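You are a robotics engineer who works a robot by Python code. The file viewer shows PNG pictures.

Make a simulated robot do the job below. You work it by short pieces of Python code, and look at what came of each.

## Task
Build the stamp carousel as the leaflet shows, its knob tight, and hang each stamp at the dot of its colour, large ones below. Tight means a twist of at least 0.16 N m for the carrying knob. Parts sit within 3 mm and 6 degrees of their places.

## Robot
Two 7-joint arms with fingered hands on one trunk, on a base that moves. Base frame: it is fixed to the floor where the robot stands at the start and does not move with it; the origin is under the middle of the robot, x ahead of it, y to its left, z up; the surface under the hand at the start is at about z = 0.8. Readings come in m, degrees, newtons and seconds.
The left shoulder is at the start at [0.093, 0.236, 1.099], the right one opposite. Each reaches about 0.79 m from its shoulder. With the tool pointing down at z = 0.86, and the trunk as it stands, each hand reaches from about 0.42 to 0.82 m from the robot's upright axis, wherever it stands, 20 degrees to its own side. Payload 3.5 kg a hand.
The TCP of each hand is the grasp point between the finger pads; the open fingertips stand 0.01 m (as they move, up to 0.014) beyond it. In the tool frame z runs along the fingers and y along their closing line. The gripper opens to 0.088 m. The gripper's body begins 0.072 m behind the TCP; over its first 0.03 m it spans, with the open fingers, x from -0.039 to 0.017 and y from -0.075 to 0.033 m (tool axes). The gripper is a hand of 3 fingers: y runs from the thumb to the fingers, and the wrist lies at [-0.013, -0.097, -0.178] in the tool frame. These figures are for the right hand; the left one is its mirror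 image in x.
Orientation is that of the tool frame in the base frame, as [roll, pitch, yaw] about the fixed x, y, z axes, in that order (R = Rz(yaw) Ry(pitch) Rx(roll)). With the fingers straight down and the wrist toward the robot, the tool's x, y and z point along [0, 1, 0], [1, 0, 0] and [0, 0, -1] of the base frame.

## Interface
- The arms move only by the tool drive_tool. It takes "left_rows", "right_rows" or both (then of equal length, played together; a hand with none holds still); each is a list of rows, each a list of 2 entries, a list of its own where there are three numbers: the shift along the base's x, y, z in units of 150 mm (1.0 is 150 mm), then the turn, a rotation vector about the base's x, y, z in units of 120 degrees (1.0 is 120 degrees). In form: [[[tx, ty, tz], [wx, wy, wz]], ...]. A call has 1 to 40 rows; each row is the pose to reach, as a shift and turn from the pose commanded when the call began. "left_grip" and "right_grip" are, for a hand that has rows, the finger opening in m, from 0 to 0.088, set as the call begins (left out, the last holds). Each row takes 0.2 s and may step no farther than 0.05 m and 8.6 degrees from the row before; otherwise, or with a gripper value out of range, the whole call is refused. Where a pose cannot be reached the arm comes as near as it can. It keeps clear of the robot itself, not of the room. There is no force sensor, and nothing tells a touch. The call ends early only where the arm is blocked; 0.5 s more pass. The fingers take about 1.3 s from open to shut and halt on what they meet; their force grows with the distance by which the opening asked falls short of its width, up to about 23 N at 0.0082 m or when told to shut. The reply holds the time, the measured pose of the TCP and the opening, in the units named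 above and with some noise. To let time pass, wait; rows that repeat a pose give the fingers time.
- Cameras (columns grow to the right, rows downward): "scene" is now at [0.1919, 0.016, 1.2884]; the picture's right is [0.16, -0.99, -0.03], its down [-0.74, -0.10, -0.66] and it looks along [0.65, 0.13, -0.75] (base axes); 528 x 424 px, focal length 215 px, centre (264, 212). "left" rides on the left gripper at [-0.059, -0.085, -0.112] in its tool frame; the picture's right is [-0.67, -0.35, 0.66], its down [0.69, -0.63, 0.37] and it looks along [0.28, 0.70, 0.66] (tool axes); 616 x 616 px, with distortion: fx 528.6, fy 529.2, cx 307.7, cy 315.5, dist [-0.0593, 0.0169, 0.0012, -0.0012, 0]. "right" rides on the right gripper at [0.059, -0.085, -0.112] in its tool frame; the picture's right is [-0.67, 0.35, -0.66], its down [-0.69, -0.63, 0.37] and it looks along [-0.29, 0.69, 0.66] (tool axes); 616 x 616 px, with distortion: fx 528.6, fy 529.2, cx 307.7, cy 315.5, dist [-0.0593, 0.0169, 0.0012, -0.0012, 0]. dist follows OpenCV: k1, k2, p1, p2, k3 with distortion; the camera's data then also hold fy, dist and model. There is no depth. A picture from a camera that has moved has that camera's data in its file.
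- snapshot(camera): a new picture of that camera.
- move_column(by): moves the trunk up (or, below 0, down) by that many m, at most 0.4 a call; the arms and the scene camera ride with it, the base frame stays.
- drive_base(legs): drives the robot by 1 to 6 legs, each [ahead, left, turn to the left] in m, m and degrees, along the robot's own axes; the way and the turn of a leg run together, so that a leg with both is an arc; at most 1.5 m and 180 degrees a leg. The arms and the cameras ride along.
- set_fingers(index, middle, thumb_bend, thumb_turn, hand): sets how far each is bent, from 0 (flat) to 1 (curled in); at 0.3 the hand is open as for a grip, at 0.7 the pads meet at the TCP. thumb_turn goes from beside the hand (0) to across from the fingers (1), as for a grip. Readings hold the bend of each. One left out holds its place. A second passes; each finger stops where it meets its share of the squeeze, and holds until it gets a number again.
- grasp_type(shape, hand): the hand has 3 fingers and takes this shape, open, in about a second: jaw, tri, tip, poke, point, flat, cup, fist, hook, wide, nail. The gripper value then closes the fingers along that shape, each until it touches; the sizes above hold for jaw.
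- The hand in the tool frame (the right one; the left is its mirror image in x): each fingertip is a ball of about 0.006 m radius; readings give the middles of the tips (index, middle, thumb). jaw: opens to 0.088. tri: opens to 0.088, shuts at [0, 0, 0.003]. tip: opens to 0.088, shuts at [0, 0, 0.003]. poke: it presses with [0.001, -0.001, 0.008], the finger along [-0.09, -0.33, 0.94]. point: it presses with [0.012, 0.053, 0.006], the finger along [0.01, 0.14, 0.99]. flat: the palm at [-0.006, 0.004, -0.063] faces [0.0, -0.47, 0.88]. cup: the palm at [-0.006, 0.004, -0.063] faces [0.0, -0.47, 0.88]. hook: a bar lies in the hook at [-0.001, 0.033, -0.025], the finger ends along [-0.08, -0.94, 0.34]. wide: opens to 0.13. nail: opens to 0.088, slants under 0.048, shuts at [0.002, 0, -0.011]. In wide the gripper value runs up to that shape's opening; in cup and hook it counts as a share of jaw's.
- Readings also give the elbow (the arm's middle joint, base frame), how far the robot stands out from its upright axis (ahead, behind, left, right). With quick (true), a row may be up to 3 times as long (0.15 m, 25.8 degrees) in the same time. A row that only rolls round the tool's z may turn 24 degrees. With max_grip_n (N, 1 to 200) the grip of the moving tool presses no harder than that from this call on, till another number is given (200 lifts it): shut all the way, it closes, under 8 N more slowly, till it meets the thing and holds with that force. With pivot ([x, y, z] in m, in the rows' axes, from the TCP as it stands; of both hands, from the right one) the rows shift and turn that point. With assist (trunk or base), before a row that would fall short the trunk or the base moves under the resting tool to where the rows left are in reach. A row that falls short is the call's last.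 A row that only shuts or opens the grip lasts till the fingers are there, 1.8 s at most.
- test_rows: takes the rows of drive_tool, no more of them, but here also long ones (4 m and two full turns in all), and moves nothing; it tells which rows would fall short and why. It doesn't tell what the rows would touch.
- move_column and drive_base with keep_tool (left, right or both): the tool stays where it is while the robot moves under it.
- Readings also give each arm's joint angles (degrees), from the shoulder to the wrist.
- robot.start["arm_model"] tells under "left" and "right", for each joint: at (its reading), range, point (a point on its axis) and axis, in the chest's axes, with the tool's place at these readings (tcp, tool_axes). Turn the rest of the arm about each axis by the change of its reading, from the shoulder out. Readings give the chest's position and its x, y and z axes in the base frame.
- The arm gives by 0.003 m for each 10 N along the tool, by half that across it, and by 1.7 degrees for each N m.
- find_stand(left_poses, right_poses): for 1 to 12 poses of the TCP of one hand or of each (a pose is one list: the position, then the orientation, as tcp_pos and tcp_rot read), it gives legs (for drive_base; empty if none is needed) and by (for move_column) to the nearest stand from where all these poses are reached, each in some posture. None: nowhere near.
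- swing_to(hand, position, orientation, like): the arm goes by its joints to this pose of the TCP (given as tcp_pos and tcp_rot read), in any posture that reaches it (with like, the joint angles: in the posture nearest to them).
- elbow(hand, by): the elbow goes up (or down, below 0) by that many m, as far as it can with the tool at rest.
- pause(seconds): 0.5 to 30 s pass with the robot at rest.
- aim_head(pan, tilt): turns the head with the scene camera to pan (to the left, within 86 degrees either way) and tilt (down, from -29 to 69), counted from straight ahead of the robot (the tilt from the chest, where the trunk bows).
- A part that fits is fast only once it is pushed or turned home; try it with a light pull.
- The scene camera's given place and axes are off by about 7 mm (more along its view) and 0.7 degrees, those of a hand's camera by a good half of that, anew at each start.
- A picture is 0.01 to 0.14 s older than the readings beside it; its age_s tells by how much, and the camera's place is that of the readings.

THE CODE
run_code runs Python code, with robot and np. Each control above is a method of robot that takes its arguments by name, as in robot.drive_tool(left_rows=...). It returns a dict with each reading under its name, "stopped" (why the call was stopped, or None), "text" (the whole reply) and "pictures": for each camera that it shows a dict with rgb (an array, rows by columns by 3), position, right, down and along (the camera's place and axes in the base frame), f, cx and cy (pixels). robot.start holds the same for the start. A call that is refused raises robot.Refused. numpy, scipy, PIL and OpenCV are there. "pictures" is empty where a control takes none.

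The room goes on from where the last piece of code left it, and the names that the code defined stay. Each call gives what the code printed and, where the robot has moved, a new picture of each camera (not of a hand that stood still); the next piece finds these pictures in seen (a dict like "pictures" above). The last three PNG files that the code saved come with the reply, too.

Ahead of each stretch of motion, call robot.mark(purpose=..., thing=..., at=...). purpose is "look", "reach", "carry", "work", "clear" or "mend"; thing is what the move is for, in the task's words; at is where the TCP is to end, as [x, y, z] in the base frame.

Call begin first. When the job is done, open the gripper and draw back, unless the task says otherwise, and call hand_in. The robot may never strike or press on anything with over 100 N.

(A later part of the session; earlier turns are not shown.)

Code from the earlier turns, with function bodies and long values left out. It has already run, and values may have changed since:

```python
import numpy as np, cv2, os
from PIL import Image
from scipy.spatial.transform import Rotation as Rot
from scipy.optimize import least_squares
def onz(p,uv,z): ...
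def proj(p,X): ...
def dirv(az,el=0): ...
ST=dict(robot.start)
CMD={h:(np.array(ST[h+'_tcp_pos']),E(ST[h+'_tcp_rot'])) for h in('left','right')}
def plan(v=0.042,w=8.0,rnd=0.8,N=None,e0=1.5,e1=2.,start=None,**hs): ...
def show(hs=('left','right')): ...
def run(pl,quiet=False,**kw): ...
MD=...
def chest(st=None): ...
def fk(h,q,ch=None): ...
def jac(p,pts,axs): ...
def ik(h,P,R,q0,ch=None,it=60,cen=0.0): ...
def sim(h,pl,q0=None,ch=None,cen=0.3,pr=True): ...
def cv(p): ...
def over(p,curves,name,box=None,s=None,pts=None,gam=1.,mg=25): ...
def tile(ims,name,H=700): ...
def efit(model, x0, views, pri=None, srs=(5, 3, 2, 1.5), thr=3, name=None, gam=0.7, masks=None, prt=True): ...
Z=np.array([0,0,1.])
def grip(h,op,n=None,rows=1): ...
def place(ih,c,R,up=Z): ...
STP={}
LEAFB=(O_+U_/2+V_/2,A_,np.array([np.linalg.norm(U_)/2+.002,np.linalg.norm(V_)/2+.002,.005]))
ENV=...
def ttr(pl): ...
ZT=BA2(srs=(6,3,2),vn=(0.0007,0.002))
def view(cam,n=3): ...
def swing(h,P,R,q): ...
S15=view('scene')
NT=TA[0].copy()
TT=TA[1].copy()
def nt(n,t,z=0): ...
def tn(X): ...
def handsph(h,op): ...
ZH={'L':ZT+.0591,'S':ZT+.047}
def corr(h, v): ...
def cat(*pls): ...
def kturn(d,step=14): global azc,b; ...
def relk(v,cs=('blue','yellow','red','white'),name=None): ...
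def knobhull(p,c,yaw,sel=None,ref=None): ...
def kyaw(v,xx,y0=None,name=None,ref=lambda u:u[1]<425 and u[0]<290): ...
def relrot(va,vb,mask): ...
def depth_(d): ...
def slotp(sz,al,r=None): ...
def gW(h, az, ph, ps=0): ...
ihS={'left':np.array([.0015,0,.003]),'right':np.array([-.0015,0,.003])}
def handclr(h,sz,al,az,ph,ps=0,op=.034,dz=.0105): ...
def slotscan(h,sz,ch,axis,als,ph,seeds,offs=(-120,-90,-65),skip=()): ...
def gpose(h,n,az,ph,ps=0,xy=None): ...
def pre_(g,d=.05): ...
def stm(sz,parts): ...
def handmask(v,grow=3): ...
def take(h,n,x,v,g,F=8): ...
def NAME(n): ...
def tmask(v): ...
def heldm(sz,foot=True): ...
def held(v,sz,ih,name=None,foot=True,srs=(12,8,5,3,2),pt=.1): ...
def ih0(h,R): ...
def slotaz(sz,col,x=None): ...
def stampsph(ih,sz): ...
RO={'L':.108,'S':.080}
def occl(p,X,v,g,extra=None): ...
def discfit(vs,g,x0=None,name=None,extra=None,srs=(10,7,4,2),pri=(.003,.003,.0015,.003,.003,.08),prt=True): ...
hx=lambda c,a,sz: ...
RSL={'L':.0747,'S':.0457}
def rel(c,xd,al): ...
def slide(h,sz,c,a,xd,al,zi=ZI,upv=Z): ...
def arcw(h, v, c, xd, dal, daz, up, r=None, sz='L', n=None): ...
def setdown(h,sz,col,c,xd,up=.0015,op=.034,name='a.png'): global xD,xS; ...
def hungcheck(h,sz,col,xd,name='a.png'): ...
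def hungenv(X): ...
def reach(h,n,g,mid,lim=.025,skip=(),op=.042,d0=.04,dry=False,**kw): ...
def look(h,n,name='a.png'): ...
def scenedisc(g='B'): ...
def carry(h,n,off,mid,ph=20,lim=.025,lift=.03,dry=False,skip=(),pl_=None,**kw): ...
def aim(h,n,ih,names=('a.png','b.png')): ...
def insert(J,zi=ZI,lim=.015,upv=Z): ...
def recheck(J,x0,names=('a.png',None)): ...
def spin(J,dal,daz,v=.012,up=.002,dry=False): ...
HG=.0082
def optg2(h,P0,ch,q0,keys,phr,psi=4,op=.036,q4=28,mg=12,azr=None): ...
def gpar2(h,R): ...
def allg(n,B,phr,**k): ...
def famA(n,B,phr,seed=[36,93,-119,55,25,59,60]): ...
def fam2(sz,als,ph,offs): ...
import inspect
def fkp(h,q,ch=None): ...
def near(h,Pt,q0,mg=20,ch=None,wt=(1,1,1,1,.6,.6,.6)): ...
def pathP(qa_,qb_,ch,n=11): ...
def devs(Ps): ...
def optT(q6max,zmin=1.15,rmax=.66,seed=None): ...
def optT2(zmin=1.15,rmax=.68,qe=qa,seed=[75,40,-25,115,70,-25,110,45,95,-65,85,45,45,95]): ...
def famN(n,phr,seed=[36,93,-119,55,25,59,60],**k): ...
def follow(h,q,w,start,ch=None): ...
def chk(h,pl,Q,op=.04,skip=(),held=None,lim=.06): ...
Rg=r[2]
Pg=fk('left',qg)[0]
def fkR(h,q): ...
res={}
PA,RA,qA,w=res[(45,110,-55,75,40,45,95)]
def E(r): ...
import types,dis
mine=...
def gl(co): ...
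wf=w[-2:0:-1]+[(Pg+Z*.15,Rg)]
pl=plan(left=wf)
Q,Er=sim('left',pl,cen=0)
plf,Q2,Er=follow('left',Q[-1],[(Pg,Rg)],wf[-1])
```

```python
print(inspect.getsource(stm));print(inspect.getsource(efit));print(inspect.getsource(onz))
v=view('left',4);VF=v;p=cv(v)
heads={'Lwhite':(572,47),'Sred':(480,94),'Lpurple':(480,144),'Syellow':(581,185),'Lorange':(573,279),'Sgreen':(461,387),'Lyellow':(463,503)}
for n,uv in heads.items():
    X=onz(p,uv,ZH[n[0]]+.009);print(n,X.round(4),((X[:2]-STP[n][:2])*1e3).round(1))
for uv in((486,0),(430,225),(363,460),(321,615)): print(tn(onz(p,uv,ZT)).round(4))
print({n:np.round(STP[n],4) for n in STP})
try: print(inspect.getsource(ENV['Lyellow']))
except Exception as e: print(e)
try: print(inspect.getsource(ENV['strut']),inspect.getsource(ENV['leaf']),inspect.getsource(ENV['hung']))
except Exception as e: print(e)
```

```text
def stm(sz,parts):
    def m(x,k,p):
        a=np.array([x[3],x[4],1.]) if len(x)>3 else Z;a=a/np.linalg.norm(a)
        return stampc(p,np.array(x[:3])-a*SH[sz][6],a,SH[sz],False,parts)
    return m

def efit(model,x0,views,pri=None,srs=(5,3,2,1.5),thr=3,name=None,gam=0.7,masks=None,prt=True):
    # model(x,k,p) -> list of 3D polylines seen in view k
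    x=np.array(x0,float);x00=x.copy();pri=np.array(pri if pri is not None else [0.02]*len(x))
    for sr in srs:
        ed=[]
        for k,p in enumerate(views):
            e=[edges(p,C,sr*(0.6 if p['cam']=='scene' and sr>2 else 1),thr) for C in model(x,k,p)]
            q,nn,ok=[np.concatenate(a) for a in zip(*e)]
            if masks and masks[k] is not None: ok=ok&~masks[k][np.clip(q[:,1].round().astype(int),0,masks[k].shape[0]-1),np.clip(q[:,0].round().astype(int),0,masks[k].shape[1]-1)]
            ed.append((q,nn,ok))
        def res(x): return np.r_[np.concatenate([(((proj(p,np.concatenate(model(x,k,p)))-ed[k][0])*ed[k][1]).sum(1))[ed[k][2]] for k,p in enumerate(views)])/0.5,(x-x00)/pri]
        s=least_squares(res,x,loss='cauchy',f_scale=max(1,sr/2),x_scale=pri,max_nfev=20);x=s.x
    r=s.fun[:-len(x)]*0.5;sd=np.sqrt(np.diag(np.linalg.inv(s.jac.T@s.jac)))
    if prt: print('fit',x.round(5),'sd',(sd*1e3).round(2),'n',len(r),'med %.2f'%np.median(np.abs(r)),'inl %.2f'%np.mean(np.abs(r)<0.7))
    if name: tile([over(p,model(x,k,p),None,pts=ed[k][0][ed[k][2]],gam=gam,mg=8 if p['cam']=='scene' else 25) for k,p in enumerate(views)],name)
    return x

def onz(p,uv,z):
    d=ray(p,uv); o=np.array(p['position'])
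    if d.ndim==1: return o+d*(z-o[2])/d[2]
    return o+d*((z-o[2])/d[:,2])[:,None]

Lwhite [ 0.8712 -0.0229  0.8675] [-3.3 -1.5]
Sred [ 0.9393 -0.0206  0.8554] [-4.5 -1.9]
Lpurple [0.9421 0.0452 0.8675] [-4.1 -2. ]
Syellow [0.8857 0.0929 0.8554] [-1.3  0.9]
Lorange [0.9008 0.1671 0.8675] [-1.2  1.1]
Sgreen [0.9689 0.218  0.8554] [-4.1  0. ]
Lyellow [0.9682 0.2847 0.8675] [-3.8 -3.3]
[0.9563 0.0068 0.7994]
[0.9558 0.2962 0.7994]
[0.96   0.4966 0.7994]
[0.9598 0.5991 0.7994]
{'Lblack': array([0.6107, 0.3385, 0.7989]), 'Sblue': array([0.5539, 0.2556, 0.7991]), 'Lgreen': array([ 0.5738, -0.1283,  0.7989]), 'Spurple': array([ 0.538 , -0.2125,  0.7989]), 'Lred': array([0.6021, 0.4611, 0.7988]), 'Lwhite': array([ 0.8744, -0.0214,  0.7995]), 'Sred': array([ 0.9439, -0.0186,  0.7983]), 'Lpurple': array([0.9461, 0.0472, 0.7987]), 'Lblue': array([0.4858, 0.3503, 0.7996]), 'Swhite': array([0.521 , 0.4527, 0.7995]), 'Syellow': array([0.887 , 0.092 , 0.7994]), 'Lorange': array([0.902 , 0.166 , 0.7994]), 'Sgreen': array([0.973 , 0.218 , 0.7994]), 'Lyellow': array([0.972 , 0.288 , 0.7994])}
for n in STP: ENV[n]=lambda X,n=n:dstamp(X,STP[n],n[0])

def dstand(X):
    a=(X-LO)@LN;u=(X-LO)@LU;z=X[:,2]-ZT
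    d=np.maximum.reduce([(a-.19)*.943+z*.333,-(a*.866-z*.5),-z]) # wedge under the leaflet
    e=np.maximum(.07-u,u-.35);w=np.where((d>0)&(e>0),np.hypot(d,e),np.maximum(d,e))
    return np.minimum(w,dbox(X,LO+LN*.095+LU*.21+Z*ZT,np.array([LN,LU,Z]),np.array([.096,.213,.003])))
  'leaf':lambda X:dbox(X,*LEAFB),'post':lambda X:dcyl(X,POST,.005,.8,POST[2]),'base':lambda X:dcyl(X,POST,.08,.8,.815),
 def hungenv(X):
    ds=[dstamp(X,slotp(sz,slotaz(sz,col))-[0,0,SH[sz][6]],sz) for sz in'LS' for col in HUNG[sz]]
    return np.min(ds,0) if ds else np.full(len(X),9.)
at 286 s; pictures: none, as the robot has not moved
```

```python
ims=[]
for n,uv in heads.items():
    X=onz(p,uv,ZH[n[0]]+.009)
    x=efit(stm(n[0],'fH'),[*X[:2],ZH[n[0]]],[p],pri=[.004,.004,.0006],srs=(6,4,3,2),masks=[tmask(v)])
    print(n,((x[:2]-STP[n][:2])*1e3).round(1),round((x[2]-ZH[n[0]])*1e3,1),tn(x)[:2].round(3));STP[n]=np.array([x[0],x[1],ZT])
    ims.append(over(p,stm(n[0],'fH')(x,0,p),None,gam=.6,mg=10))
tile(ims,'a.png')
print(ENV['wall'](np.array([nt(.9,.3,1.)])))
ENV['wall']=lambda X:.957-X@NT
r=famN('Lyellow',(12,20));print(r[0],r[1].round(0),gpar2('left',r[2]).round(0),r[3])
```

```text
fit [ 0.8719 -0.0213  0.8622] sd [0.13 1.02 0.92] n 59 med 0.29 inl 0.90
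Lwhite [-2.5  0.1] 3.7 [0.85  0.196]
fit [ 0.94   -0.0231  0.8463] sd [0.11 0.71 0.57] n 56 med 0.20 inl 0.84
Sred [-3.9 -4.5] -0.1 [0.916 0.211]
fit [0.9423 0.0445 0.86  ] sd [0.16 0.87 0.9 ] n 61 med 0.33 inl 0.84
Lpurple [-3.9 -2.6] 1.5 [0.902 0.277]
fit [0.886  0.0902 0.8464] sd [0.08 0.44 0.53] n 61 med 0.35 inl 0.69
Syellow [-1.  -1.8] -0.0 [0.836 0.308]
fit [0.9009 0.1694 0.8642] sd [0.07 0.62 1.09] n 58 med 0.39 inl 0.74
Lorange [-1.1  3.4] 5.8 [0.83  0.388]
fit [0.9699 0.2165 0.8458] sd [0.25 0.42 1.  ] n 62 med 0.16 inl 0.90
Sgreen [-3.1 -1.5] -0.6 [0.886 0.451]
fit [0.9682 0.285  0.8609] sd [0.22 0.16 0.88] n 60 med 0.24 inl 0.80
Lyellow [-3.8 -3. ] 2.4 [0.867 0.517]
[0.063]
0.03162523373468685 [  2.  96. -99.  49.  39.  66.  66.] [-62.  12.  -4.] leaf
at 286 s; pictures: a.png
```

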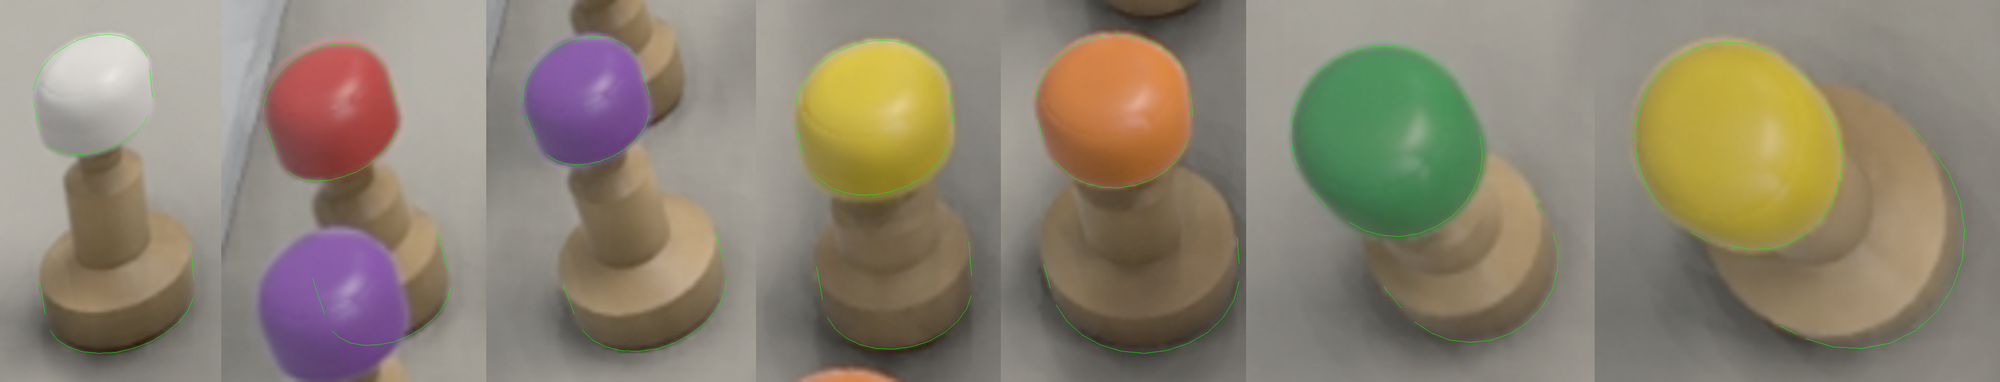

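```python
for n,uv in heads.items():
    X=onz(p,uv,ZH[n[0]]+.009)
    x=efit(lambda x,k,p_:stm(n[0],'H')([x[0],x[1],ZH[n[0]]],k,p_),X[:2],[p],pri=[.004,.004],srs=(6,4,3,2),masks=[tmask(v)],prt=False)
    print(n,x.round(4),((x[:2]-STP[n][:2])*1e3).round(1));STP[n]=np.array([x[0],x[1],ZT])
def takeV(n,x,v,R,F=8,dry=False,op=.04,h='left',via=None):
    P=np.array([x[0],x[1],ZH[n[0]]+HG])-R.apply(ihS[h])+corr(h,v)
    d=(Z-R.apply(Z))/2
    pl=plan(**{h:(via or [])+[(P+d*.03,R),(P,R,.4)]},v=.034,rnd=.5);Q,Er=sim(h,pl,cen=0,pr=False);chk(h,pl,Q,op=op,skip=(n,))
    if ttr(pl) and not dry:
        robot.mark(purpose='reach',thing=NAME(n),at=[float(a) for a in P]);r=run(pl)
        if not r['stopped']:
            grip(h,0.0,F);vv=view(h);return held(vv,n[0],ih0(h,CMD[h][1]),'a.png')
print(corr('left',v))
Rg=gW('left',-60,12,-4)
out=takeV('Lyellow',STP['Lyellow'],v,Rg)
```

```text
Lwhite [ 0.8714 -0.0265] [-0.5 -5.2]
Sred [ 0.94  -0.023] [0.  0.1]
Lpurple [0.9424 0.0429] [ 0.1 -1.7]
Syellow [0.8859 0.091 ] [-0.   0.8]
Lorange [0.9008 0.1654] [-0.1 -3.9]
Sgreen [0.9697 0.2168] [-0.2  0.3]
Lyellow [0.9687 0.2845] [ 0.5 -0.5]
[ 0.0012  0.0016 -0.0019]
8 rows, margin [ 66.  30.  50.  47. 125.  92. 100.] end [  1.  96. -96.  49.  39.  65.  67.] {'table': (56, 7), 'wall': (26, 3), 'leaf': (30, 7), 'strut': (43, 7), 'Sgreen': (25, 7)}
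8 rows: every row is in reach
8 rows
left [0.97   0.2846 0.8674] [-175.9, 12.3, 30.7] open 0.0381 err mm [ 0.7 -0.8 -0.6] deg [-0.16  0.29 -0.15] q [-0.3, 95.5, -95.8, 48.3, 39.0, 66.0, 67.2] elb [0.7408, 0.3411, 1.2163]
t 288.0 chest [0.2004, 0.3627, 1.2179] [ 0.031 -0.997 -0.071] base [0.1969, 0.3565, -88.1]
t 289.3 opening 0.0201 [[-0.0051, 0.0163, 0.0021], [0.0089, 0.0171, 0.0034], [-0.0002, -0.0144, 0.0018]] None
held: head bottom [0.9708 0.2829 0.8607] tilt [ 0.4 -1.6] in tool [2.8 1.3 7.8] axis [-12.6  -2.5]
at 289 s; pictures: scene, left, a.png
```

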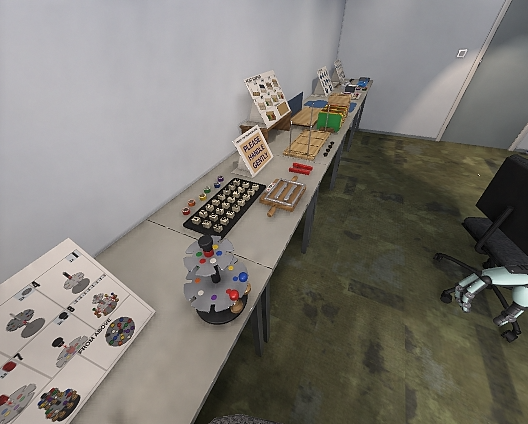

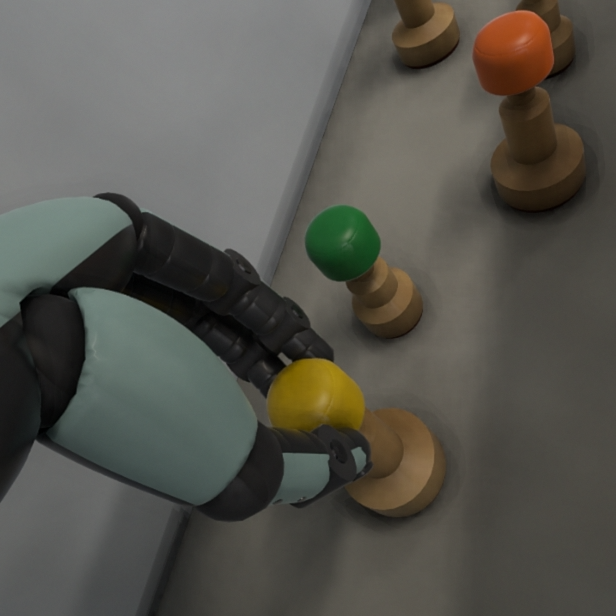

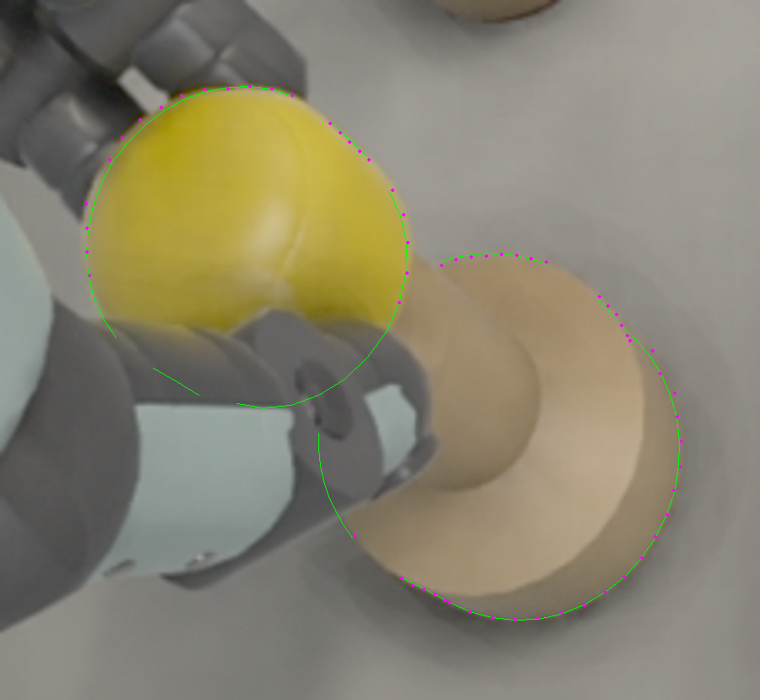

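```python
c,a,ih=out
al=slotaz('L','yellow');print(al)
fam2('L',[al-360],14,[-100,-90,-80,-70,-60])
def carryB(n,ih,off,ph,mids,zi=.005,h='left',lim=.05,pr=True,q0=None,start=None):
    sz=n[0];al=slotaz(sz,n[1:]);tg=place(ih,slotp(sz,al,RO[sz])+Z*zi,gW(h,al+off,ph));p0,R0=start or CMD[h]
    w=[(np.array(m[0],float),m[1])+tuple(m[2:]) for m in mids]+[(tg[0]+dirv(al)*.022+[0,0,.012],tg[1]),(tg[0],tg[1],.5)]
    pl=plan(**{h:w},start={h:(p0,R0)});Q,Er=sim(h,pl,q0=q0,cen=0,pr=False)
    if pr: chk(h,pl,Q,op=.02,skip=(n,'table'),held=stampsph(ih,sz),lim=lim);print('err',Er.max().round(4))
    pi_=plan(**{h:[(tg[0]-dirv(al)*(RO[sz]-RSL[sz]),tg[1])]},start={h:tg},v=.01);Q2,Er=sim(h,pi_,q0=Q[-1],cen=0,pr=False)
    if pr: chk(h,pi_,Q2,op=.034,skip=(n,'table'),lim=.03)
    return pl,Q,tg
p0,R0=CMD['left']
for off in(-70,-80):
  mids=[(p0+Z*.04,R0,.6),(p0+Z*.2,R0),(p0+Z*.30-NT*.03-TT*.06,gW('left',-70,14,5)),((.78,.02,1.19),gW('left',-105,15,10)),((.56,-.2,1.10),gW('left',-155,15,5)),((.40,-.235,.99),gW('left',al-360+off,14,0))]
  pl,Q,tg=carryB('Lyellow',ih,off,14,mids);print(Q[::3].round(0))
```

```text
238.5193888576011
-121.48061114239891 -221:[80, 31, -91, 39, -89, 119, 30] -211:[89, 33, -117, 44, -54, 102, 39] -201:[89, 38, -115, 50, -48, 93, 50] -191:[89, 42, -114, 57, -43, 83, 62] -181:[89, 46, -114, 63, -38, 72, 72]
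32 rows, margin [  0.   0.  51.  41. 125.  75.  88.] end [-66. 147.  50. 103. -34.  34.  84.] {'wall': (28, 0), 'leaf': (33, 15), 'base': (27, 31), 'strut': (45, 0), 'knob': (41, 31), 'collar': (48, 31), 'discB': (10, 31), 'discS': (16, 31), 'Sgreen': (35, 0), 'hung': (39, 31)}
err 0.1657
6 rows, margin [  0.   0.  97.  41. 130. 125.  89.] end [-66. 147.  47. 102. -28.  39.  74.] {'knob': (29, 5), 'discB': (1, 5), 'discS': (8, 5), 'hung': (13, 5)}
[[  0.  97. -96.  51.  39.  65.  67.]
 [  0. 113. -96.  61.  34.  70.  70.]
 [  0. 128. -96.  66.  28.  81.  70.]
 [  2. 140. -87.  75.  22.  86.  67.]
 [ -1. 143. -66.  81.  16.  83.  69.]
 [-12. 140. -37.  78.   9.  80.  73.]
 [-43. 143.   1.  66.   2.  85.  71.]
 [-66. 147.  41.  57. -18.  81.  78.]
 [-66. 147.  51.  75. -24.  62.  77.]
 [-66. 147.  56.  93. -35.  44.  83.]
 [-66. 147.  47. 100. -20.  37.  67.]]
34 rows, margin [  0.   0.  51.  42. 125.  73.  94.] end [-66. 147.  47. 100. -24.  42.  60.] {'wall': (28, 0), 'leaf': (31, 16), 'base': (27, 33), 'strut': (45, 0), 'discB': (12, 33), 'discS': (26, 33), 'Sgreen': (35, 0), 'hung': (39, 33)}
err 0.1751
6 rows, margin [  0.   0.  96.  41. 125. 120.  95.] end [-66. 147.  46. 100. -25.  44.  58.] {'discB': (1, 4), 'discS': (14, 5), 'hung': (14, 5)}
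[[  0.  97. -96.  51.  39.  65.  67.]
 [  0. 112. -96.  61.  35.  69.  69.]
 [ -0. 127. -96.  66.  28.  80.  71.]
 [  2. 139. -88.  74.  23.  86.  67.]
 [ -0. 143. -68.  81.  17.  83.  68.]
 [ -9. 140. -42.  78.  10.  81.  73.]
 [-38. 141.  -4.  69.   2.  83.  73.]
 [-66. 147.  38.  54. -17.  86.  76.]
 [-66. 147.  49.  69. -23.  68.  76.]
 [-66. 147.  54.  83. -30.  57.  70.]
 [-66. 147.  55.  98. -39.  43.  76.]
 [-66. 147.  47. 100. -24.  42.  60.]]
at 289 s; pictures: none, as the robot has not moved
```

```python
print(MD['left'].keys(), len(handsph('left',.02)))
```

```text
dict_keys(['at', 'rg', 'pt', 'ax', 'tcp', 'R']) 36
at 289 s; pictures: none, as the robot has not moved
```

```python
import time
def fkb(h,Qs,ch):
    m=MD[h];n=len(Qs);t=np.tile(ch[0],(n,1));R=np.tile(ch[1],(n,1,1));pts=[];axs=[]
    for i in range(7):
        a=m['ax'][i]/np.linalg.norm(m['ax'][i]);pts.append(R@m['pt'][i]+t);axs.append(R@a)
        K=np.array([[0,-a[2],a[1]],[a[2],0,-a[0]],[-a[1],a[0],0]]);th=np.radians(Qs[:,i]-m['at'][i])[:,None,None]
        Ri=np.eye(3)+np.sin(th)*K+(1-np.cos(th))*(K@K);t=t+np.einsum('nij,nj->ni',R,m['pt'][i]-Ri@m['pt'][i]);R=R@Ri
    return R@m['tcp']+t,R@m['R'],np.stack(pts,1),np.stack(axs,1)
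def feats(h,Qs,ch,HS,keys,dreq):
    p,R,pts,axs=fkb(h,Qs,ch);n=len(Qs)
    Jm=np.concatenate([np.cross(axs,p[:,None]-pts),axs*.2],2).transpose(0,2,1)
    nv=np.stack([(-1)**j*np.linalg.det(np.delete(Jm,j,2)) for j in range(7)],1);man=np.linalg.norm(nv,axis=1);nv=nv/man[:,None]
    f1=np.linspace(0,1,11)[1:,None];f2=np.linspace(0,1,6)[1:,None]
    X=np.concatenate([p[:,None]+np.einsum('nij,kj->nki',R,HS[:,:3]),pts[:,5,None]*(1-f1)+pts[:,3,None]*f1,pts[:,3,None]*(1-f2)+pts[:,1,None]*f2],1)
    rad=np.r_[HS[:,3],[.04]*8,.047,.047,np.linspace(.052,.06,5)];Xf=X.reshape(-1,3)
    cl=np.stack([np.sqrt((np.maximum(0,dreq.get(k,dreq['*'])-(ENV[k](Xf).reshape(n,-1)-rad))**4).sum(1)+1e-16)**.5 for k in keys],1)
    return np.concatenate([p,R.reshape(n,9),nv,np.log(man)[:,None],cl],1)
def optpath(h,qs,goal,init,op=.02,held_=None,upv=None,skip=(),dreq={},N=18,qend=None,wend=.01,it=40,mg=14,tilt=20,d0=None,d1=None,pr=True,wcl=150):
    ch=chest();HS=handsph(h,op) if held_ is None else np.r_[handsph(h,op),held_];dr={'*':.05,'wall':.035,'table':.04}|dreq;rg=MD[h]['rg']
    init=np.array([qs]+list(init),float);s=np.r_[0,np.cumsum(np.linalg.norm(np.diff(init,axis=0),axis=1)+1e-6)];Q0=np.array([np.interp(np.linspace(0,s[-1],N+1),s,init[:,j]) for j in range(7)]).T
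    keys=[k for k in ENV if k not in skip and k not in('tray','cups','sill','tubeS')];Pg_,Rg_=goal[0],goal[1].as_matrix();t0=time.time()
    def resid(Qa,F):
        # Qa (...,N+1,7), F (...,N+1,m)
        dq=np.diff(Qa,axis=-2);p=F[...,:3];Rm=F[...,3:12];nv=F[...,12:19];dp=np.diff(p,axis=-2);dR=np.diff(Rm,axis=-2);k=N/18
        r=[dq*.025*k**.5,np.diff(dq,axis=-2)*.05*k**1.5,dp*9*k**.5,np.diff(dp,axis=-2)*25*k**1.5,dR*1.6*k**.5,np.diff(dR,axis=-2)*4*k**1.5,
           (((nv[...,1:,:]+nv[...,:-1,:])/2*dq).sum(-1)*wn)[...,None],F[...,1:,20:]*wcl,np.maximum(0,mg-np.minimum(Qa-rg[:,0],rg[:,1]-Qa))[...,1:,:]*.3,np.maximum(0,-7.6-F[...,1:,19:20])*3,
           ((p[...,-1,:]-Pg_)*1500)[...,None],((Rm[...,-1,:]-Rg_.ravel())*200)[...,None]]
        if upv is not None:
            u=Rm.reshape(Rm.shape[:-1]+(3,3))@upv;tl=np.degrees(np.arccos(np.clip(u[...,2],-1,1)));r+=[u[...,:2]*.3,(np.maximum(0,tl-tilt)*.1)[...,None]]
        if qend is not None: r.append(((Qa[...,-1,:]-qend)*wend)[...,None])
        if d0 is not None: r.append(((dp[...,0,:]-d0*(dp[...,0,:]@d0)[...,None])*60)[...,None])
        if d1 is not None: r.append(((dp[...,-1,:]-d1*(dp[...,-1,:]@d1)[...,None])*60)[...,None])
        return np.concatenate([a.reshape(Qa.shape[:-2]+(-1,)) for a in r],-1)
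    full=lambda x:np.r_[[qs],x.reshape(N,7)]
    def fun(x): Qa=full(x);return resid(Qa,feats(h,Qa,ch,HS,keys,dr))
    def jc(x):
        Qa=full(x);e=1e-3;Qp=np.concatenate([Qa]+[Qa+e*np.eye(7)[j] for j in range(7)]);F=feats(h,Qp,ch,HS,keys,dr).reshape(8,N+1,-1);Qp=Qp.reshape(8,N+1,7)
        QQ=np.tile(Qa,(N*7,1,1));FF=np.tile(F[0],(N*7,1,1));ii=np.repeat(np.arange(1,N+1),7);jj=np.tile(np.arange(7),N)
        QQ[np.arange(N*7),ii]=Qp[jj+1,ii];FF[np.arange(N*7),ii]=F[jj+1,ii]
        return ((resid(QQ,FF)-resid(Qa,F[0]))/e).T
    x=Q0[1:].ravel()
    for wn in(.1,.5,3):
        s=least_squares(fun,x,jc,max_nfev=it,x_scale=10,ftol=1e-4);x=s.x
    Qa=full(x);F=feats(h,Qa,ch,HS,keys,dr);nv=F[:,12:19];nr=((nv[1:]+nv[:-1])/2*np.diff(Qa,axis=0)).sum(1)
    if pr: print('cost %.2f null %.2f logman %.1f len %.2f t %.0fs'%(s.cost,np.abs(nr).sum(),F[:,19].min(),np.linalg.norm(np.diff(F[:,:3],axis=0),axis=1).sum(),time.time()-t0))
    return Qa,[(f[:3],Rot.from_matrix(f[3:12].reshape(3,3))) for f in F]
print([np.log(np.linalg.norm([np.linalg.det(np.delete(jac(*[fk('left',q_)[i] for i in(0,2,3)]),j,1)) for j in range(7)])).round(1) for q_ in(ST['left_joint angles'],[89,38,-115,50,-48,93,50],[52,90,-124,49,24,54,20],[65,80,-135,47,24,29,81])])
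al=slotaz('L','yellow');tg=place(ih,slotp('L',al,RO['L'])+Z*.005,gW('left',al-75,14));pre=(tg[0]+dirv(al)*.022+Z*.012,tg[1])
up=(p0+Z*.05,R0);qu=follow('left',ST['left_joint angles'],[up],CMD['left'])[1][-1]
qend=ik('left',*pre,[89,40,-115,54,-45,88,56])[0];print(qend.round(0))
Qa,W=optpath('left',qu,pre,[[5,130,-100,68,25,82,70],[45,110,-130,95,10,55,70],[75,70,-120,85,-20,70,60],qend],held_=stampsph(ih,'L'),upv=ih[1],skip=('Lyellow',),qend=qend,d0=Z,dreq={'discB':.025,'base':.03,'hung':.035,'discS':.035})
for q_,w_ in zip(Qa,W): print(q_.round(0),w_[0].round(3),gpar2('left',w_[1]).round(0))
```

```text
[np.float64(-9.0), np.float64(-8.2), np.float64(-9.0), np.float64(-9.2)]
[  87.   24. -117.   25.  -49.  103.   48.]
cost 72.42 null 0.26 logman -9.0 len 1.06 t 3s
[  0. 104. -96.  57.  38.  66.  68.] [0.969 0.285 0.918] [-60.  12.  -4.]
[  2. 120. -93.  71.  28.  62.  70.] [0.948 0.278 0.99 ] [-65.   8.  -8.]
[  4. 131. -91.  83.  26.  63.  65.] [0.909 0.257 1.041] [-72.   8.  -6.]
[ 10. 135. -93.  88.  27.  68.  55.] [0.881 0.227 1.063] [-79.  10.   3.]
[ 17. 133. -93.  89.  29.  73.  46.] [0.863 0.184 1.069] [-87.  10.  14.]
[ 21. 125. -88.  83.  26.  76.  42.] [0.851 0.118 1.06 ] [-96.  11.  23.]
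[ 26. 113. -76.  72.  14.  75.  49.] [0.838 0.03  1.055] [-107.    9.   28.]
[ 40. 100. -67.  62. -11.  72.  62.] [ 0.802 -0.063  1.054] [-120.    4.   27.]
[ 55.  92. -68.  63. -34.  73.  73.] [ 0.719 -0.123  1.061] [-135.    2.   21.]
[ 66.  83. -71.  67. -47.  74.  77.] [ 0.626 -0.159  1.054] [-150.    0.   16.]
[ 73.  74. -74.  70. -56.  75.  78.] [ 0.541 -0.176  1.045] [-164.   -2.   11.]
[ 78.  67. -77.  72. -62.  76.  78.] [ 0.474 -0.18   1.038] [-175.   -4.    7.]
[ 81.  62. -79.  74. -66.  77.  76.] [ 0.424 -0.176  1.033] [175.  -6.   4.]
[ 84.  58. -80.  75. -69.  78.  75.] [ 0.39  -0.168  1.028] [167.  -6.   1.]
[ 85.  55. -82.  75. -71.  79.  73.] [ 0.369 -0.162  1.021] [162.  -6.  -1.]
[ 86.  51. -84.  73. -72.  82.  71.] [ 0.358 -0.16   1.011] [159.  -4.  -2.]
[ 86.  46. -86.  66. -72.  86.  68.] [ 0.355 -0.165  0.993] [158.  -0.  -3.]
[ 85.  39. -89.  52. -72.  93.  63.] [ 0.357 -0.174  0.963] [160.   5.  -3.]
[ 83.  26. -93.  27. -73. 106.  52.] [ 0.365 -0.183  0.926] [164.  12.  -3.]
at 289 s; pictures: none, as the robot has not moved
```

```python
src=inspect.getsource(optpath).replace('-7.6-F','-9.5-F');exec(src)
def carryO(n,ih,off,ph,init,qe0,zi=.005,h='left',lift=.05,dreq={},ps=0,pr=False,**kw):
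    sz=n[0];al=slotaz(sz,n[1:]);tg=place(ih,slotp(sz,al,RO[sz])+Z*zi,gW(h,al+off,ph,ps));pre=(tg[0]+dirv(al)*.010+Z*.016,tg[1]);p0,R0=CMD[h]
    up=(p0+Z*lift,R0);qu=follow(h,ST[h+'_joint angles'],[up],CMD[h])[1][-1];qend=ik(h,*pre,qe0,it=80)[0]
    Qa,W=optpath(h,qu,pre,list(init)+[qend],held_=stampsph(ih,sz),upv=ih[1],skip=(n,),qend=qend,d0=Z,dreq={'discB':.03,'base':.03,'hung':.035,'discS':.035}|dreq,**kw)
    if pr:
        for q_,w_ in list(zip(Qa,W))[::2]: print(q_.round(0),w_[0].round(3),gpar2(h,w_[1]).round(0))
    pl=plan(**{h:[(*up,.7)]+W[1:-1]+[pre,(*tg,.5)]},rnd=.6);Q,Er=sim(h,pl,cen=0,pr=False);chk(h,pl,Q,op=.02,skip=(n,'table'),held=stampsph(ih,sz),lim=.04);print('err',Er.max().round(4),'tilt',np.degrees(np.arccos(pl[h][1].apply(ih[1])[:,2])).max().round(0))
    Q3,Er=sim(h,pl,cen=.03,pr=False);print('  with centring:',end=' ');chk(h,pl,Q3,op=.02,skip=(n,'table'),held=stampsph(ih,sz),lim=.025)
    ti=(tg[0]-dirv(al)*(RO[sz]-RSL[sz]),tg[1]);pi_=plan(**{h:[ti]},start={h:tg},v=.01);Q2,Er=sim(h,pi_,q0=Q[-1],cen=0,pr=False);print('  slide:',end=' ');chk(h,pi_,Q2,op=.034,skip=(n,'table'),lim=.03)
    return pl,tg
INIT=[[5,130,-100,68,25,82,70],[45,110,-130,95,10,55,70],[75,70,-120,85,-20,70,60]]
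for off,ph in((-68,14),(-72,12)):
    pl,tg=carryO('Lyellow',ih,off,ph,INIT,[89,40,-115,54,-45,88,56],pr=off==-68)
```

```text
cost 8.08 null 0.01 logman -9.0 len 0.95 t 3s
[  0. 104. -96.  57.  38.  66.  68.] [0.969 0.285 0.918] [-60.  12.  -4.]
[  4. 113. -92.  59.  16.  73.  67.] [0.952 0.268 0.978] [-76.  11.  -8.]
[  9. 117. -81.  62.  -0.  75.  68.] [0.923 0.201 1.009] [-90.  11.  -6.]
[ 15. 116. -68.  65. -13.  74.  71.] [0.889 0.114 1.031] [-103.    9.   -0.]
[ 24. 108. -56.  62. -28.  74.  75.] [0.855 0.022 1.047] [-115.    5.    7.]
[ 39.  97. -51.  60. -46.  76.  78.] [ 0.803 -0.066  1.053] [-127.    0.   11.]
[ 53.  85. -54.  60. -60.  79.  79.] [ 0.716 -0.136  1.046] [-141.   -2.   11.]
[ 64.  70. -60.  57. -71.  82.  78.] [ 0.609 -0.189  1.019] [-156.   -2.    7.]
[ 72.  53. -68.  50. -79.  88.  74.] [ 0.491 -0.212  0.98 ] [-172.    1.    2.]
[ 77.  35. -77.  44. -84.  98.  70.] [ 0.371 -0.173  0.93 ] [171.  13.  -2.]
28 rows, margin [66. 30. 51. 44. 79. 67. 93.] end [ 74.  37. -76.  47. -85.  96.  71.] {'wall': (28, 0), 'leaf': (38, 0), 'base': (27, 27), 'knob': (38, 27), 'discB': (10, 27), 'discS': (15, 27), 'Sgreen': (35, 0), 'hung': (35, 23)}
code229:8: RuntimeWarning: invalid value encountered in arccos
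  pl=plan(**{h:[(*up,.7)]+W[1:-1]+[pre,(*tg,.5)]},rnd=.6);Q,Er=sim(h,pl,cen=0,pr=False);chk(h,pl,Q,op=.02,skip=(n,'table'),held=stampsph(ih,sz),lim=.04);print('err',Er.max().round(4),'tilt',np.degrees(np.arccos(pl[h][1].apply(ih[1])[:,2])).max().round(0))
err 0.0001 tilt nan
  with centring: 28 rows, margin [66. 30. 52. 44. 79. 67. 92.] end [ 74.  36. -76.  47. -85.  97.  71.] {'discB': (10, 27), 'discS': (15, 27)}
  slide: 6 rows, margin [96. 60. 71. 46. 79. 68. 95.] end [ 71.  45. -74.  61. -85.  92.  77.] {'knob': (26, 5), 'discB': (1, 5), 'discS': (7, 5), 'hung': (13, 5)}
cost 17.77 null 0.14 logman -9.1 len 1.00 t 4s
31 rows, margin [66. 19. 50. 40. 80. 64. 73.] end [ 76.  35. -79.  44. -84. 100.  65.] {'wall': (28, 0), 'leaf': (-19, 12), 'base': (27, 30), 'strut': (17, 13), 'knob': (39, 30), 'discB': (11, 30), 'discS': (18, 30), 'Sgreen': (35, 0), 'hung': (30, 24)}
err 0.0001 tilt nan
  with centring: 31 rows, margin [66. 19. 52. 40. 78. 63. 74.] end [ 76.  35. -77.  44. -86. 100.  65.] {'leaf': (-19, 12), 'strut': (17, 13), 'discB': (11, 30), 'discS': (18, 30)}
  slide: 6 rows, margin [ 94.  58.  69.  43.  80.  65. 100.] end [ 73.  43. -77.  59. -84.  95.  72.] {'discB': (1, 5), 'discS': (9, 5), 'hung': (13, 5)}
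at 289 s; pictures: none, as the robot has not moved
```

```python
print(LEAFB)
cc,ax_,hw=LEAFB;cor=np.array([cc+ax_[0]*hw[0]*i+ax_[1]*hw[1]*j+ax_[2]*hw[2]*k for i in(-1,1) for j in(-1,1) for k in(-1,1)])
s=view('scene',3);s['e']=S15['e'];ps_=cv(s);im=np.array(Image.fromarray(s['rgb']).resize((528*3,424*3),Image.LANCZOS))
for i in range(8):
    for j in range(i):
        if bin(i^j).count('1')==1:
            L=np.linspace(cor[i],cor[j],60);ok=(L-ps_['position'])@ps_['along']>.1
            if ok.sum()>1: cv2.polylines(im,[((proj(ps_,L[ok])+.5)*3-.5).round().astype(np.int32)],False,(255,0,0),1)
Image.fromarray(im[650:1272,:700]).resize((1400,1244)).save('a.png')
exec(inspect.getsource(carryO).replace("np.arccos(pl[h][1].apply(ih[1])[:,2])","np.arccos(np.clip(pl[h][1].apply(ih[1])[:,2],-1,1))"))
INIT=[[4,113,-92,59,16,73,67],[15,116,-68,65,-13,74,71],[39,97,-51,60,-46,76,78],[64,70,-60,57,-71,82,78]]
for off in(-76,-82):
    pl,tg=carryO('Lyellow',ih,off,13,INIT,[77,35,-77,44,-84,98,70],dreq={'leaf':.06},pr=off==-76)
```

```text
(array([0.722 , 0.1985, 0.9331]), array([[-0.182 , -0.9833,  0.0017],
       [-0.494 ,  0.0843, -0.8654],
       [ 0.8508, -0.1584, -0.5011]]), array([0.213, 0.153, 0.005]))
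cost 8.13 null 0.04 logman -9.0 len 0.97 t 1s
[  0. 104. -96.  57.  38.  66.  68.] [0.969 0.285 0.918] [-60.  12.  -4.]
[  3. 114. -92.  59.  18.  77.  67.] [0.95  0.257 0.995] [-75.  13.  -6.]
[ 10. 116. -80.  62.   7.  75.  68.] [0.919 0.173 1.011] [-88.  14.   0.]
[ 18. 111. -68.  64.  -5.  69.  71.] [0.88  0.072 1.017] [-100.   11.    8.]
[ 31. 102. -59.  60. -24.  70.  77.] [ 0.84  -0.025  1.032] [-112.    7.   14.]
[ 50.  90. -59.  53. -45.  78.  78.] [ 0.779 -0.108  1.051] [-127.    3.   15.]
[ 64.  77. -64.  49. -60.  85.  75.] [ 0.691 -0.172  1.05 ] [-143.    1.   12.]
[ 73.  62. -70.  44. -69.  90.  69.] [ 0.587 -0.212  1.02 ] [-160.    0.    7.]
[ 78.  46. -77.  38. -75.  96.  63.] [ 0.477 -0.219  0.979] [-178.    3.    1.]
[ 81.  31. -85.  36. -81. 105.  57.] [ 0.371 -0.173  0.93 ] [163.  13.  -2.]
28 rows, margin [66. 31. 51. 36. 82. 61. 93.] end [ 78.  33. -83.  40. -82. 102.  58.] {'wall': (28, 0), 'leaf': (38, 0), 'base': (27, 27), 'knob': (38, 27), 'discB': (11, 27), 'discS': (22, 27), 'Sgreen': (35, 0), 'hung': (38, 24)}
err 0.0001 tilt 20.0
  with centring: 28 rows, margin [66. 31. 52. 36. 81. 60. 93.] end [ 78.  33. -82.  40. -83. 102.  59.] {'discB': (11, 27), 'discS': (22, 27)}
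  slide: 6 rows, margin [ 92.  57.  64.  40.  82.  62. 106.] end [ 75.  42. -81.  57. -82.  96.  66.] {'discB': (1, 5), 'discS': (12, 5), 'hung': (14, 5)}
cost 8.65 null 0.06 logman -9.0 len 0.97 t 1s
28 rows, margin [66. 33. 51. 29. 82. 55. 89.] end [ 80.  29. -88.  34. -82. 107.  49.] {'wall': (28, 0), 'leaf': (38, 0), 'base': (27, 27), 'knob': (36, 27), 'discB': (12, 27), 'discS': (28, 27), 'Sgreen': (35, 0), 'hung': (39, 27)}
err 0.0002 tilt 20.0
  with centring: 28 rows, margin [66. 33. 52. 28. 81. 55. 89.] end [ 80.  29. -87.  34. -83. 108.  49.] {'discB': (12, 27)}
  slide: 6 rows, margin [ 90.  53.  60.  34.  82.  57. 114.] end [ 77.  40. -85.  53. -81. 100.  58.] {'discB': (1, 4), 'discS': (14, 5), 'hung': (15, 5)}
at 289 s; pictures: a.png
```

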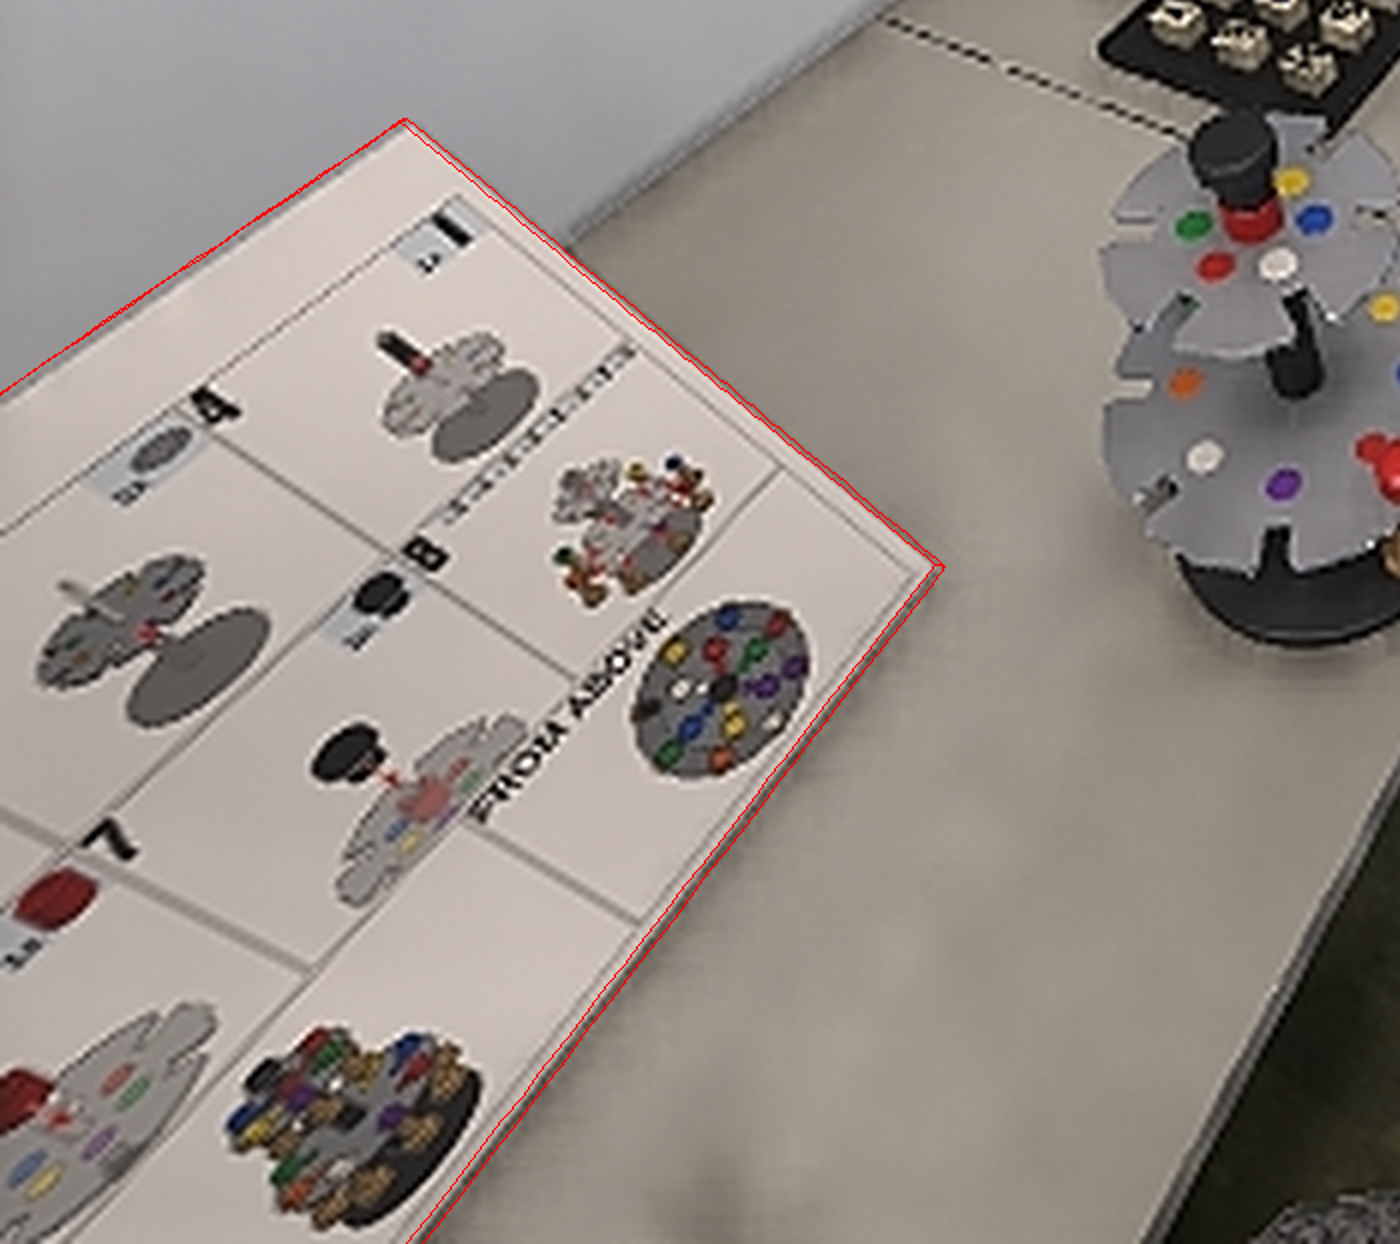

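```python
pl,tg=carryO('Lyellow',ih,-77,13,INIT,[77,35,-77,44,-84,98,70],dreq={'leaf':.06})
def docarry(n,pl,tg,ih,h='left'):
    if ttr(pl):
        robot.mark(purpose='carry',thing=NAME(n),at=[float(a) for a in tg[0]-dirv(slotaz(n[0],n[1:]))*.033]);r=run(pl);ENV.pop(n,None)
        return aim(h,n,ih)
J=docarry('Lyellow',pl,tg,ih)
```

```text
cost 8.20 null 0.04 logman -9.0 len 0.97 t 1s
28 rows, margin [66. 31. 51. 35. 82. 60. 93.] end [ 78.  32. -84.  39. -82. 103.  57.] {'wall': (28, 0), 'leaf': (38, 0), 'base': (27, 27), 'knob': (38, 27), 'discB': (12, 27), 'discS': (23, 27), 'Sgreen': (35, 0), 'hung': (38, 24)}
err 0.0001 tilt 20.0
  with centring: 28 rows, margin [66. 31. 52. 35. 81. 59. 93.] end [ 78.  32. -83.  39. -83. 103.  57.] {'discB': (12, 27), 'discS': (23, 27)}
  slide: 6 rows, margin [ 92.  56.  64.  39.  82.  62. 107.] end [ 75.  42. -82.  56. -82.  97.  65.] {'discB': (1, 5), 'discS': (12, 5), 'hung': (14, 5)}
28 rows: every row is in reach
28 rows
left [ 0.3773 -0.1656  0.9146] [-177.2, 12.6, -107.9] open 0.0198 err mm [ 0.9 -1.1  0.3] deg [-0.08 -0.23 -0.04] q [78.5, 35.0, -84.3, 44.1, -80.8, 100.8, 59.4] elb [0.5246, 0.0245, 1.177]
t 296.2 chest [0.197, 0.3608, 1.2179] [ 0.031 -0.997 -0.073] base [0.1969, 0.3565, -88.1]
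held: head bottom [ 0.373  -0.1667  0.906 ] tilt [-2.6 -2.8] in tool [3.7 1.9 8.6] axis [-9.1 -1. ]
disc B [ 0.4294 -0.0725  0.9007] yaw 238.54 good 1.00 of 55 ['yellow', 'red', 'blue']
al 238.5 radial 109.7 tang 1.1 up 5.2
at 296 s; pictures: scene, left, a.png, b.png
```

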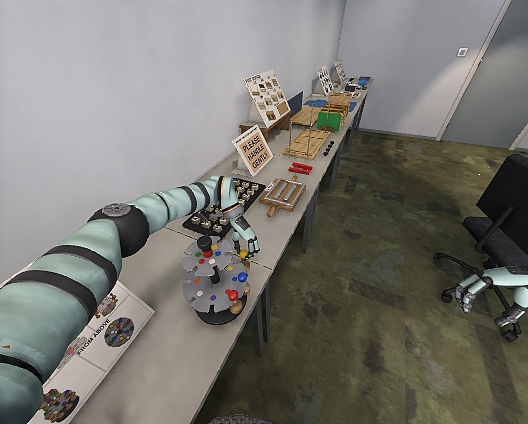

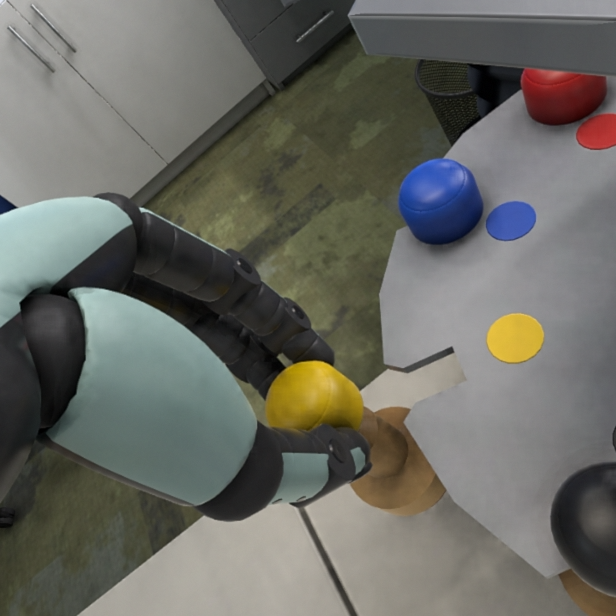

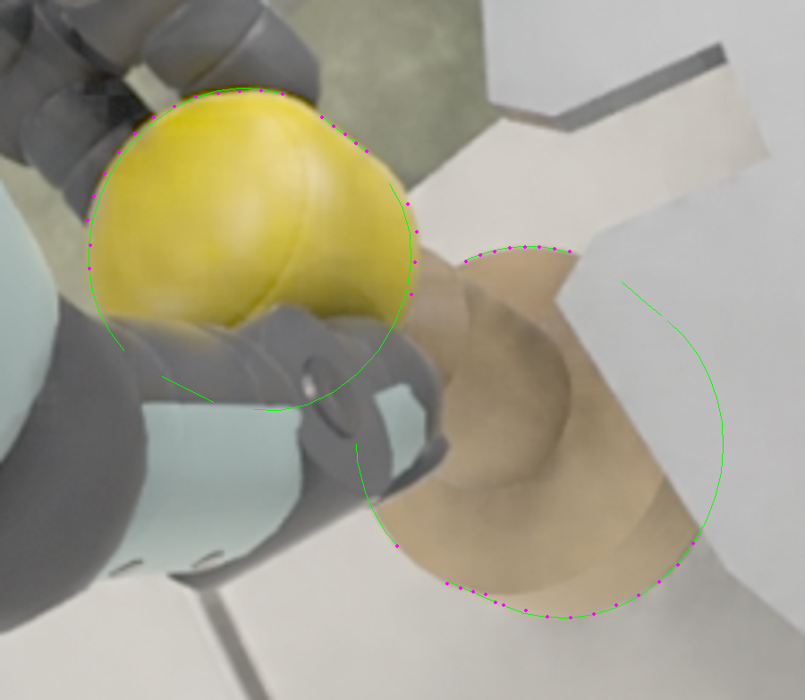

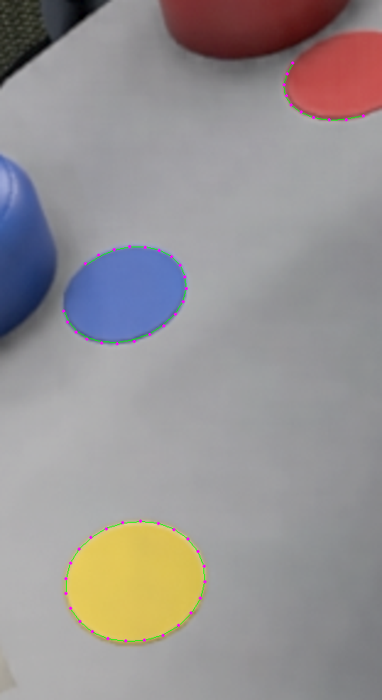

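```python
upv=(J['a']*2+Z)/np.linalg.norm(J['a']*2+Z)
J=insert(J,zi=.0045,upv=upv,lim=.02);print(J['ok'])
for dal,daz in((-22,-8),(-22,-14),(-28,-14)): spin(J,dal,daz,up=.003,dry=True)
fam2('L',[-8,-15,-45,-53],13,[-100,-90,-80,-70])
```

```text
left 6 rows ikerr 0.0000 margin [ 92.  57.  63.  41.  83.  63. 106.] end [ 75.  44. -83.  59. -80.  94.  66.] {'discS': (8, 5), 'hung': (19, 5)}
6 rows: every row is in reach
6 rows
left [ 0.3934 -0.1337  0.9136] [-177.9, 11.7, -108.0] open 0.0198 err mm [-0.4  0.2  0.2] deg [ 0.21 -0.15  0.01] q [75.2, 44.9, -82.0, 61.0, -80.1, 93.8, 66.9] elb [0.5722, 0.0458, 1.1772]
t 297.8 chest [0.1971, 0.3609, 1.2179] [ 0.031 -0.997 -0.073] base [0.1969, 0.3565, -88.1]
held: head bottom [ 0.3951 -0.1345  0.9122] tilt [-1.8 -2.1] in tool [ 1.3 -3.1  3.2] axis [-9.1 -1. ]
disc B [ 0.4299 -0.0719  0.9033] yaw 238.76 good 1.00 of 24 ['black']
al 238.8 radial 74.2 tang -0.8 up 2.6
True
left 5 rows ikerr 0.0000 margin [ 93.  66.  63.  57.  83.  69. 107.] end [ 77.  43. -84.  64. -81.  95.  63.] {'knob': (18, 4), 'discB': (1, 0), 'discS': (0, 4)}
sim err max 0.0002 min margin [ 94.  66.  64.  57.  82.  69. 107.] end [ 76.  43. -83.  64. -82.  95.  63.]
5 rows: every row is in reach
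left 5 rows ikerr 0.0000 margin [ 92.  64.  61.  57.  82.  65. 107.] end [ 78.  41. -86.  61. -82.  99.  56.] {'discB': (1, 0), 'discS': (4, 4)}
sim err max 0.0002 min margin [ 92.  64.  61.  57.  81.  65. 107.] end [ 78.  41. -86.  61. -83.  99.  56.]
5 rows: every row is in reach
left 6 rows ikerr 0.0000 margin [ 92.  65.  61.  57.  82.  66. 107.] end [ 78.  42. -86.  64. -82.  98.  58.] {'knob': (18, 5), 'discB': (1, 0), 'discS': (0, 5)}
sim err max 0.0002 min margin [ 93.  65.  62.  57.  81.  66. 107.] end [ 77.  42. -85.  64. -83.  98.  58.]
6 rows: every row is in reach
-8 -98:[65, 86, -90, 115, -137, 27, -122] -88:[66, 86, -92, 118, -153, 36, -102]
-15 -115:[91, 80, -122, 105, -56, 8, 163] -105:[87, 82, -117, 110, -127, 12, -123] -95:[68, 85, -93, 114, -141, 28, -115] -85:[66, 84, -90, 117, -154, 39, -101]
-45 -145:[88, 68, -118, 83, -26, 41, 97] -135:[90, 70, -121, 89, -22, 30, 108] -125:[90, 72, -120, 94, -29, 19, 126] -115:[94, 73, -125, 99, -41, 8, 153]
-53 -153:[88, 64, -116, 77, -29, 50, 90] -143:[89, 66, -118, 83, -25, 39, 100] -133:[91, 68, -121, 89, -21, 27, 111] -123:[92, 70, -122, 94, -28, 16, 130]
at 298 s; pictures: scene, left, a.png
```

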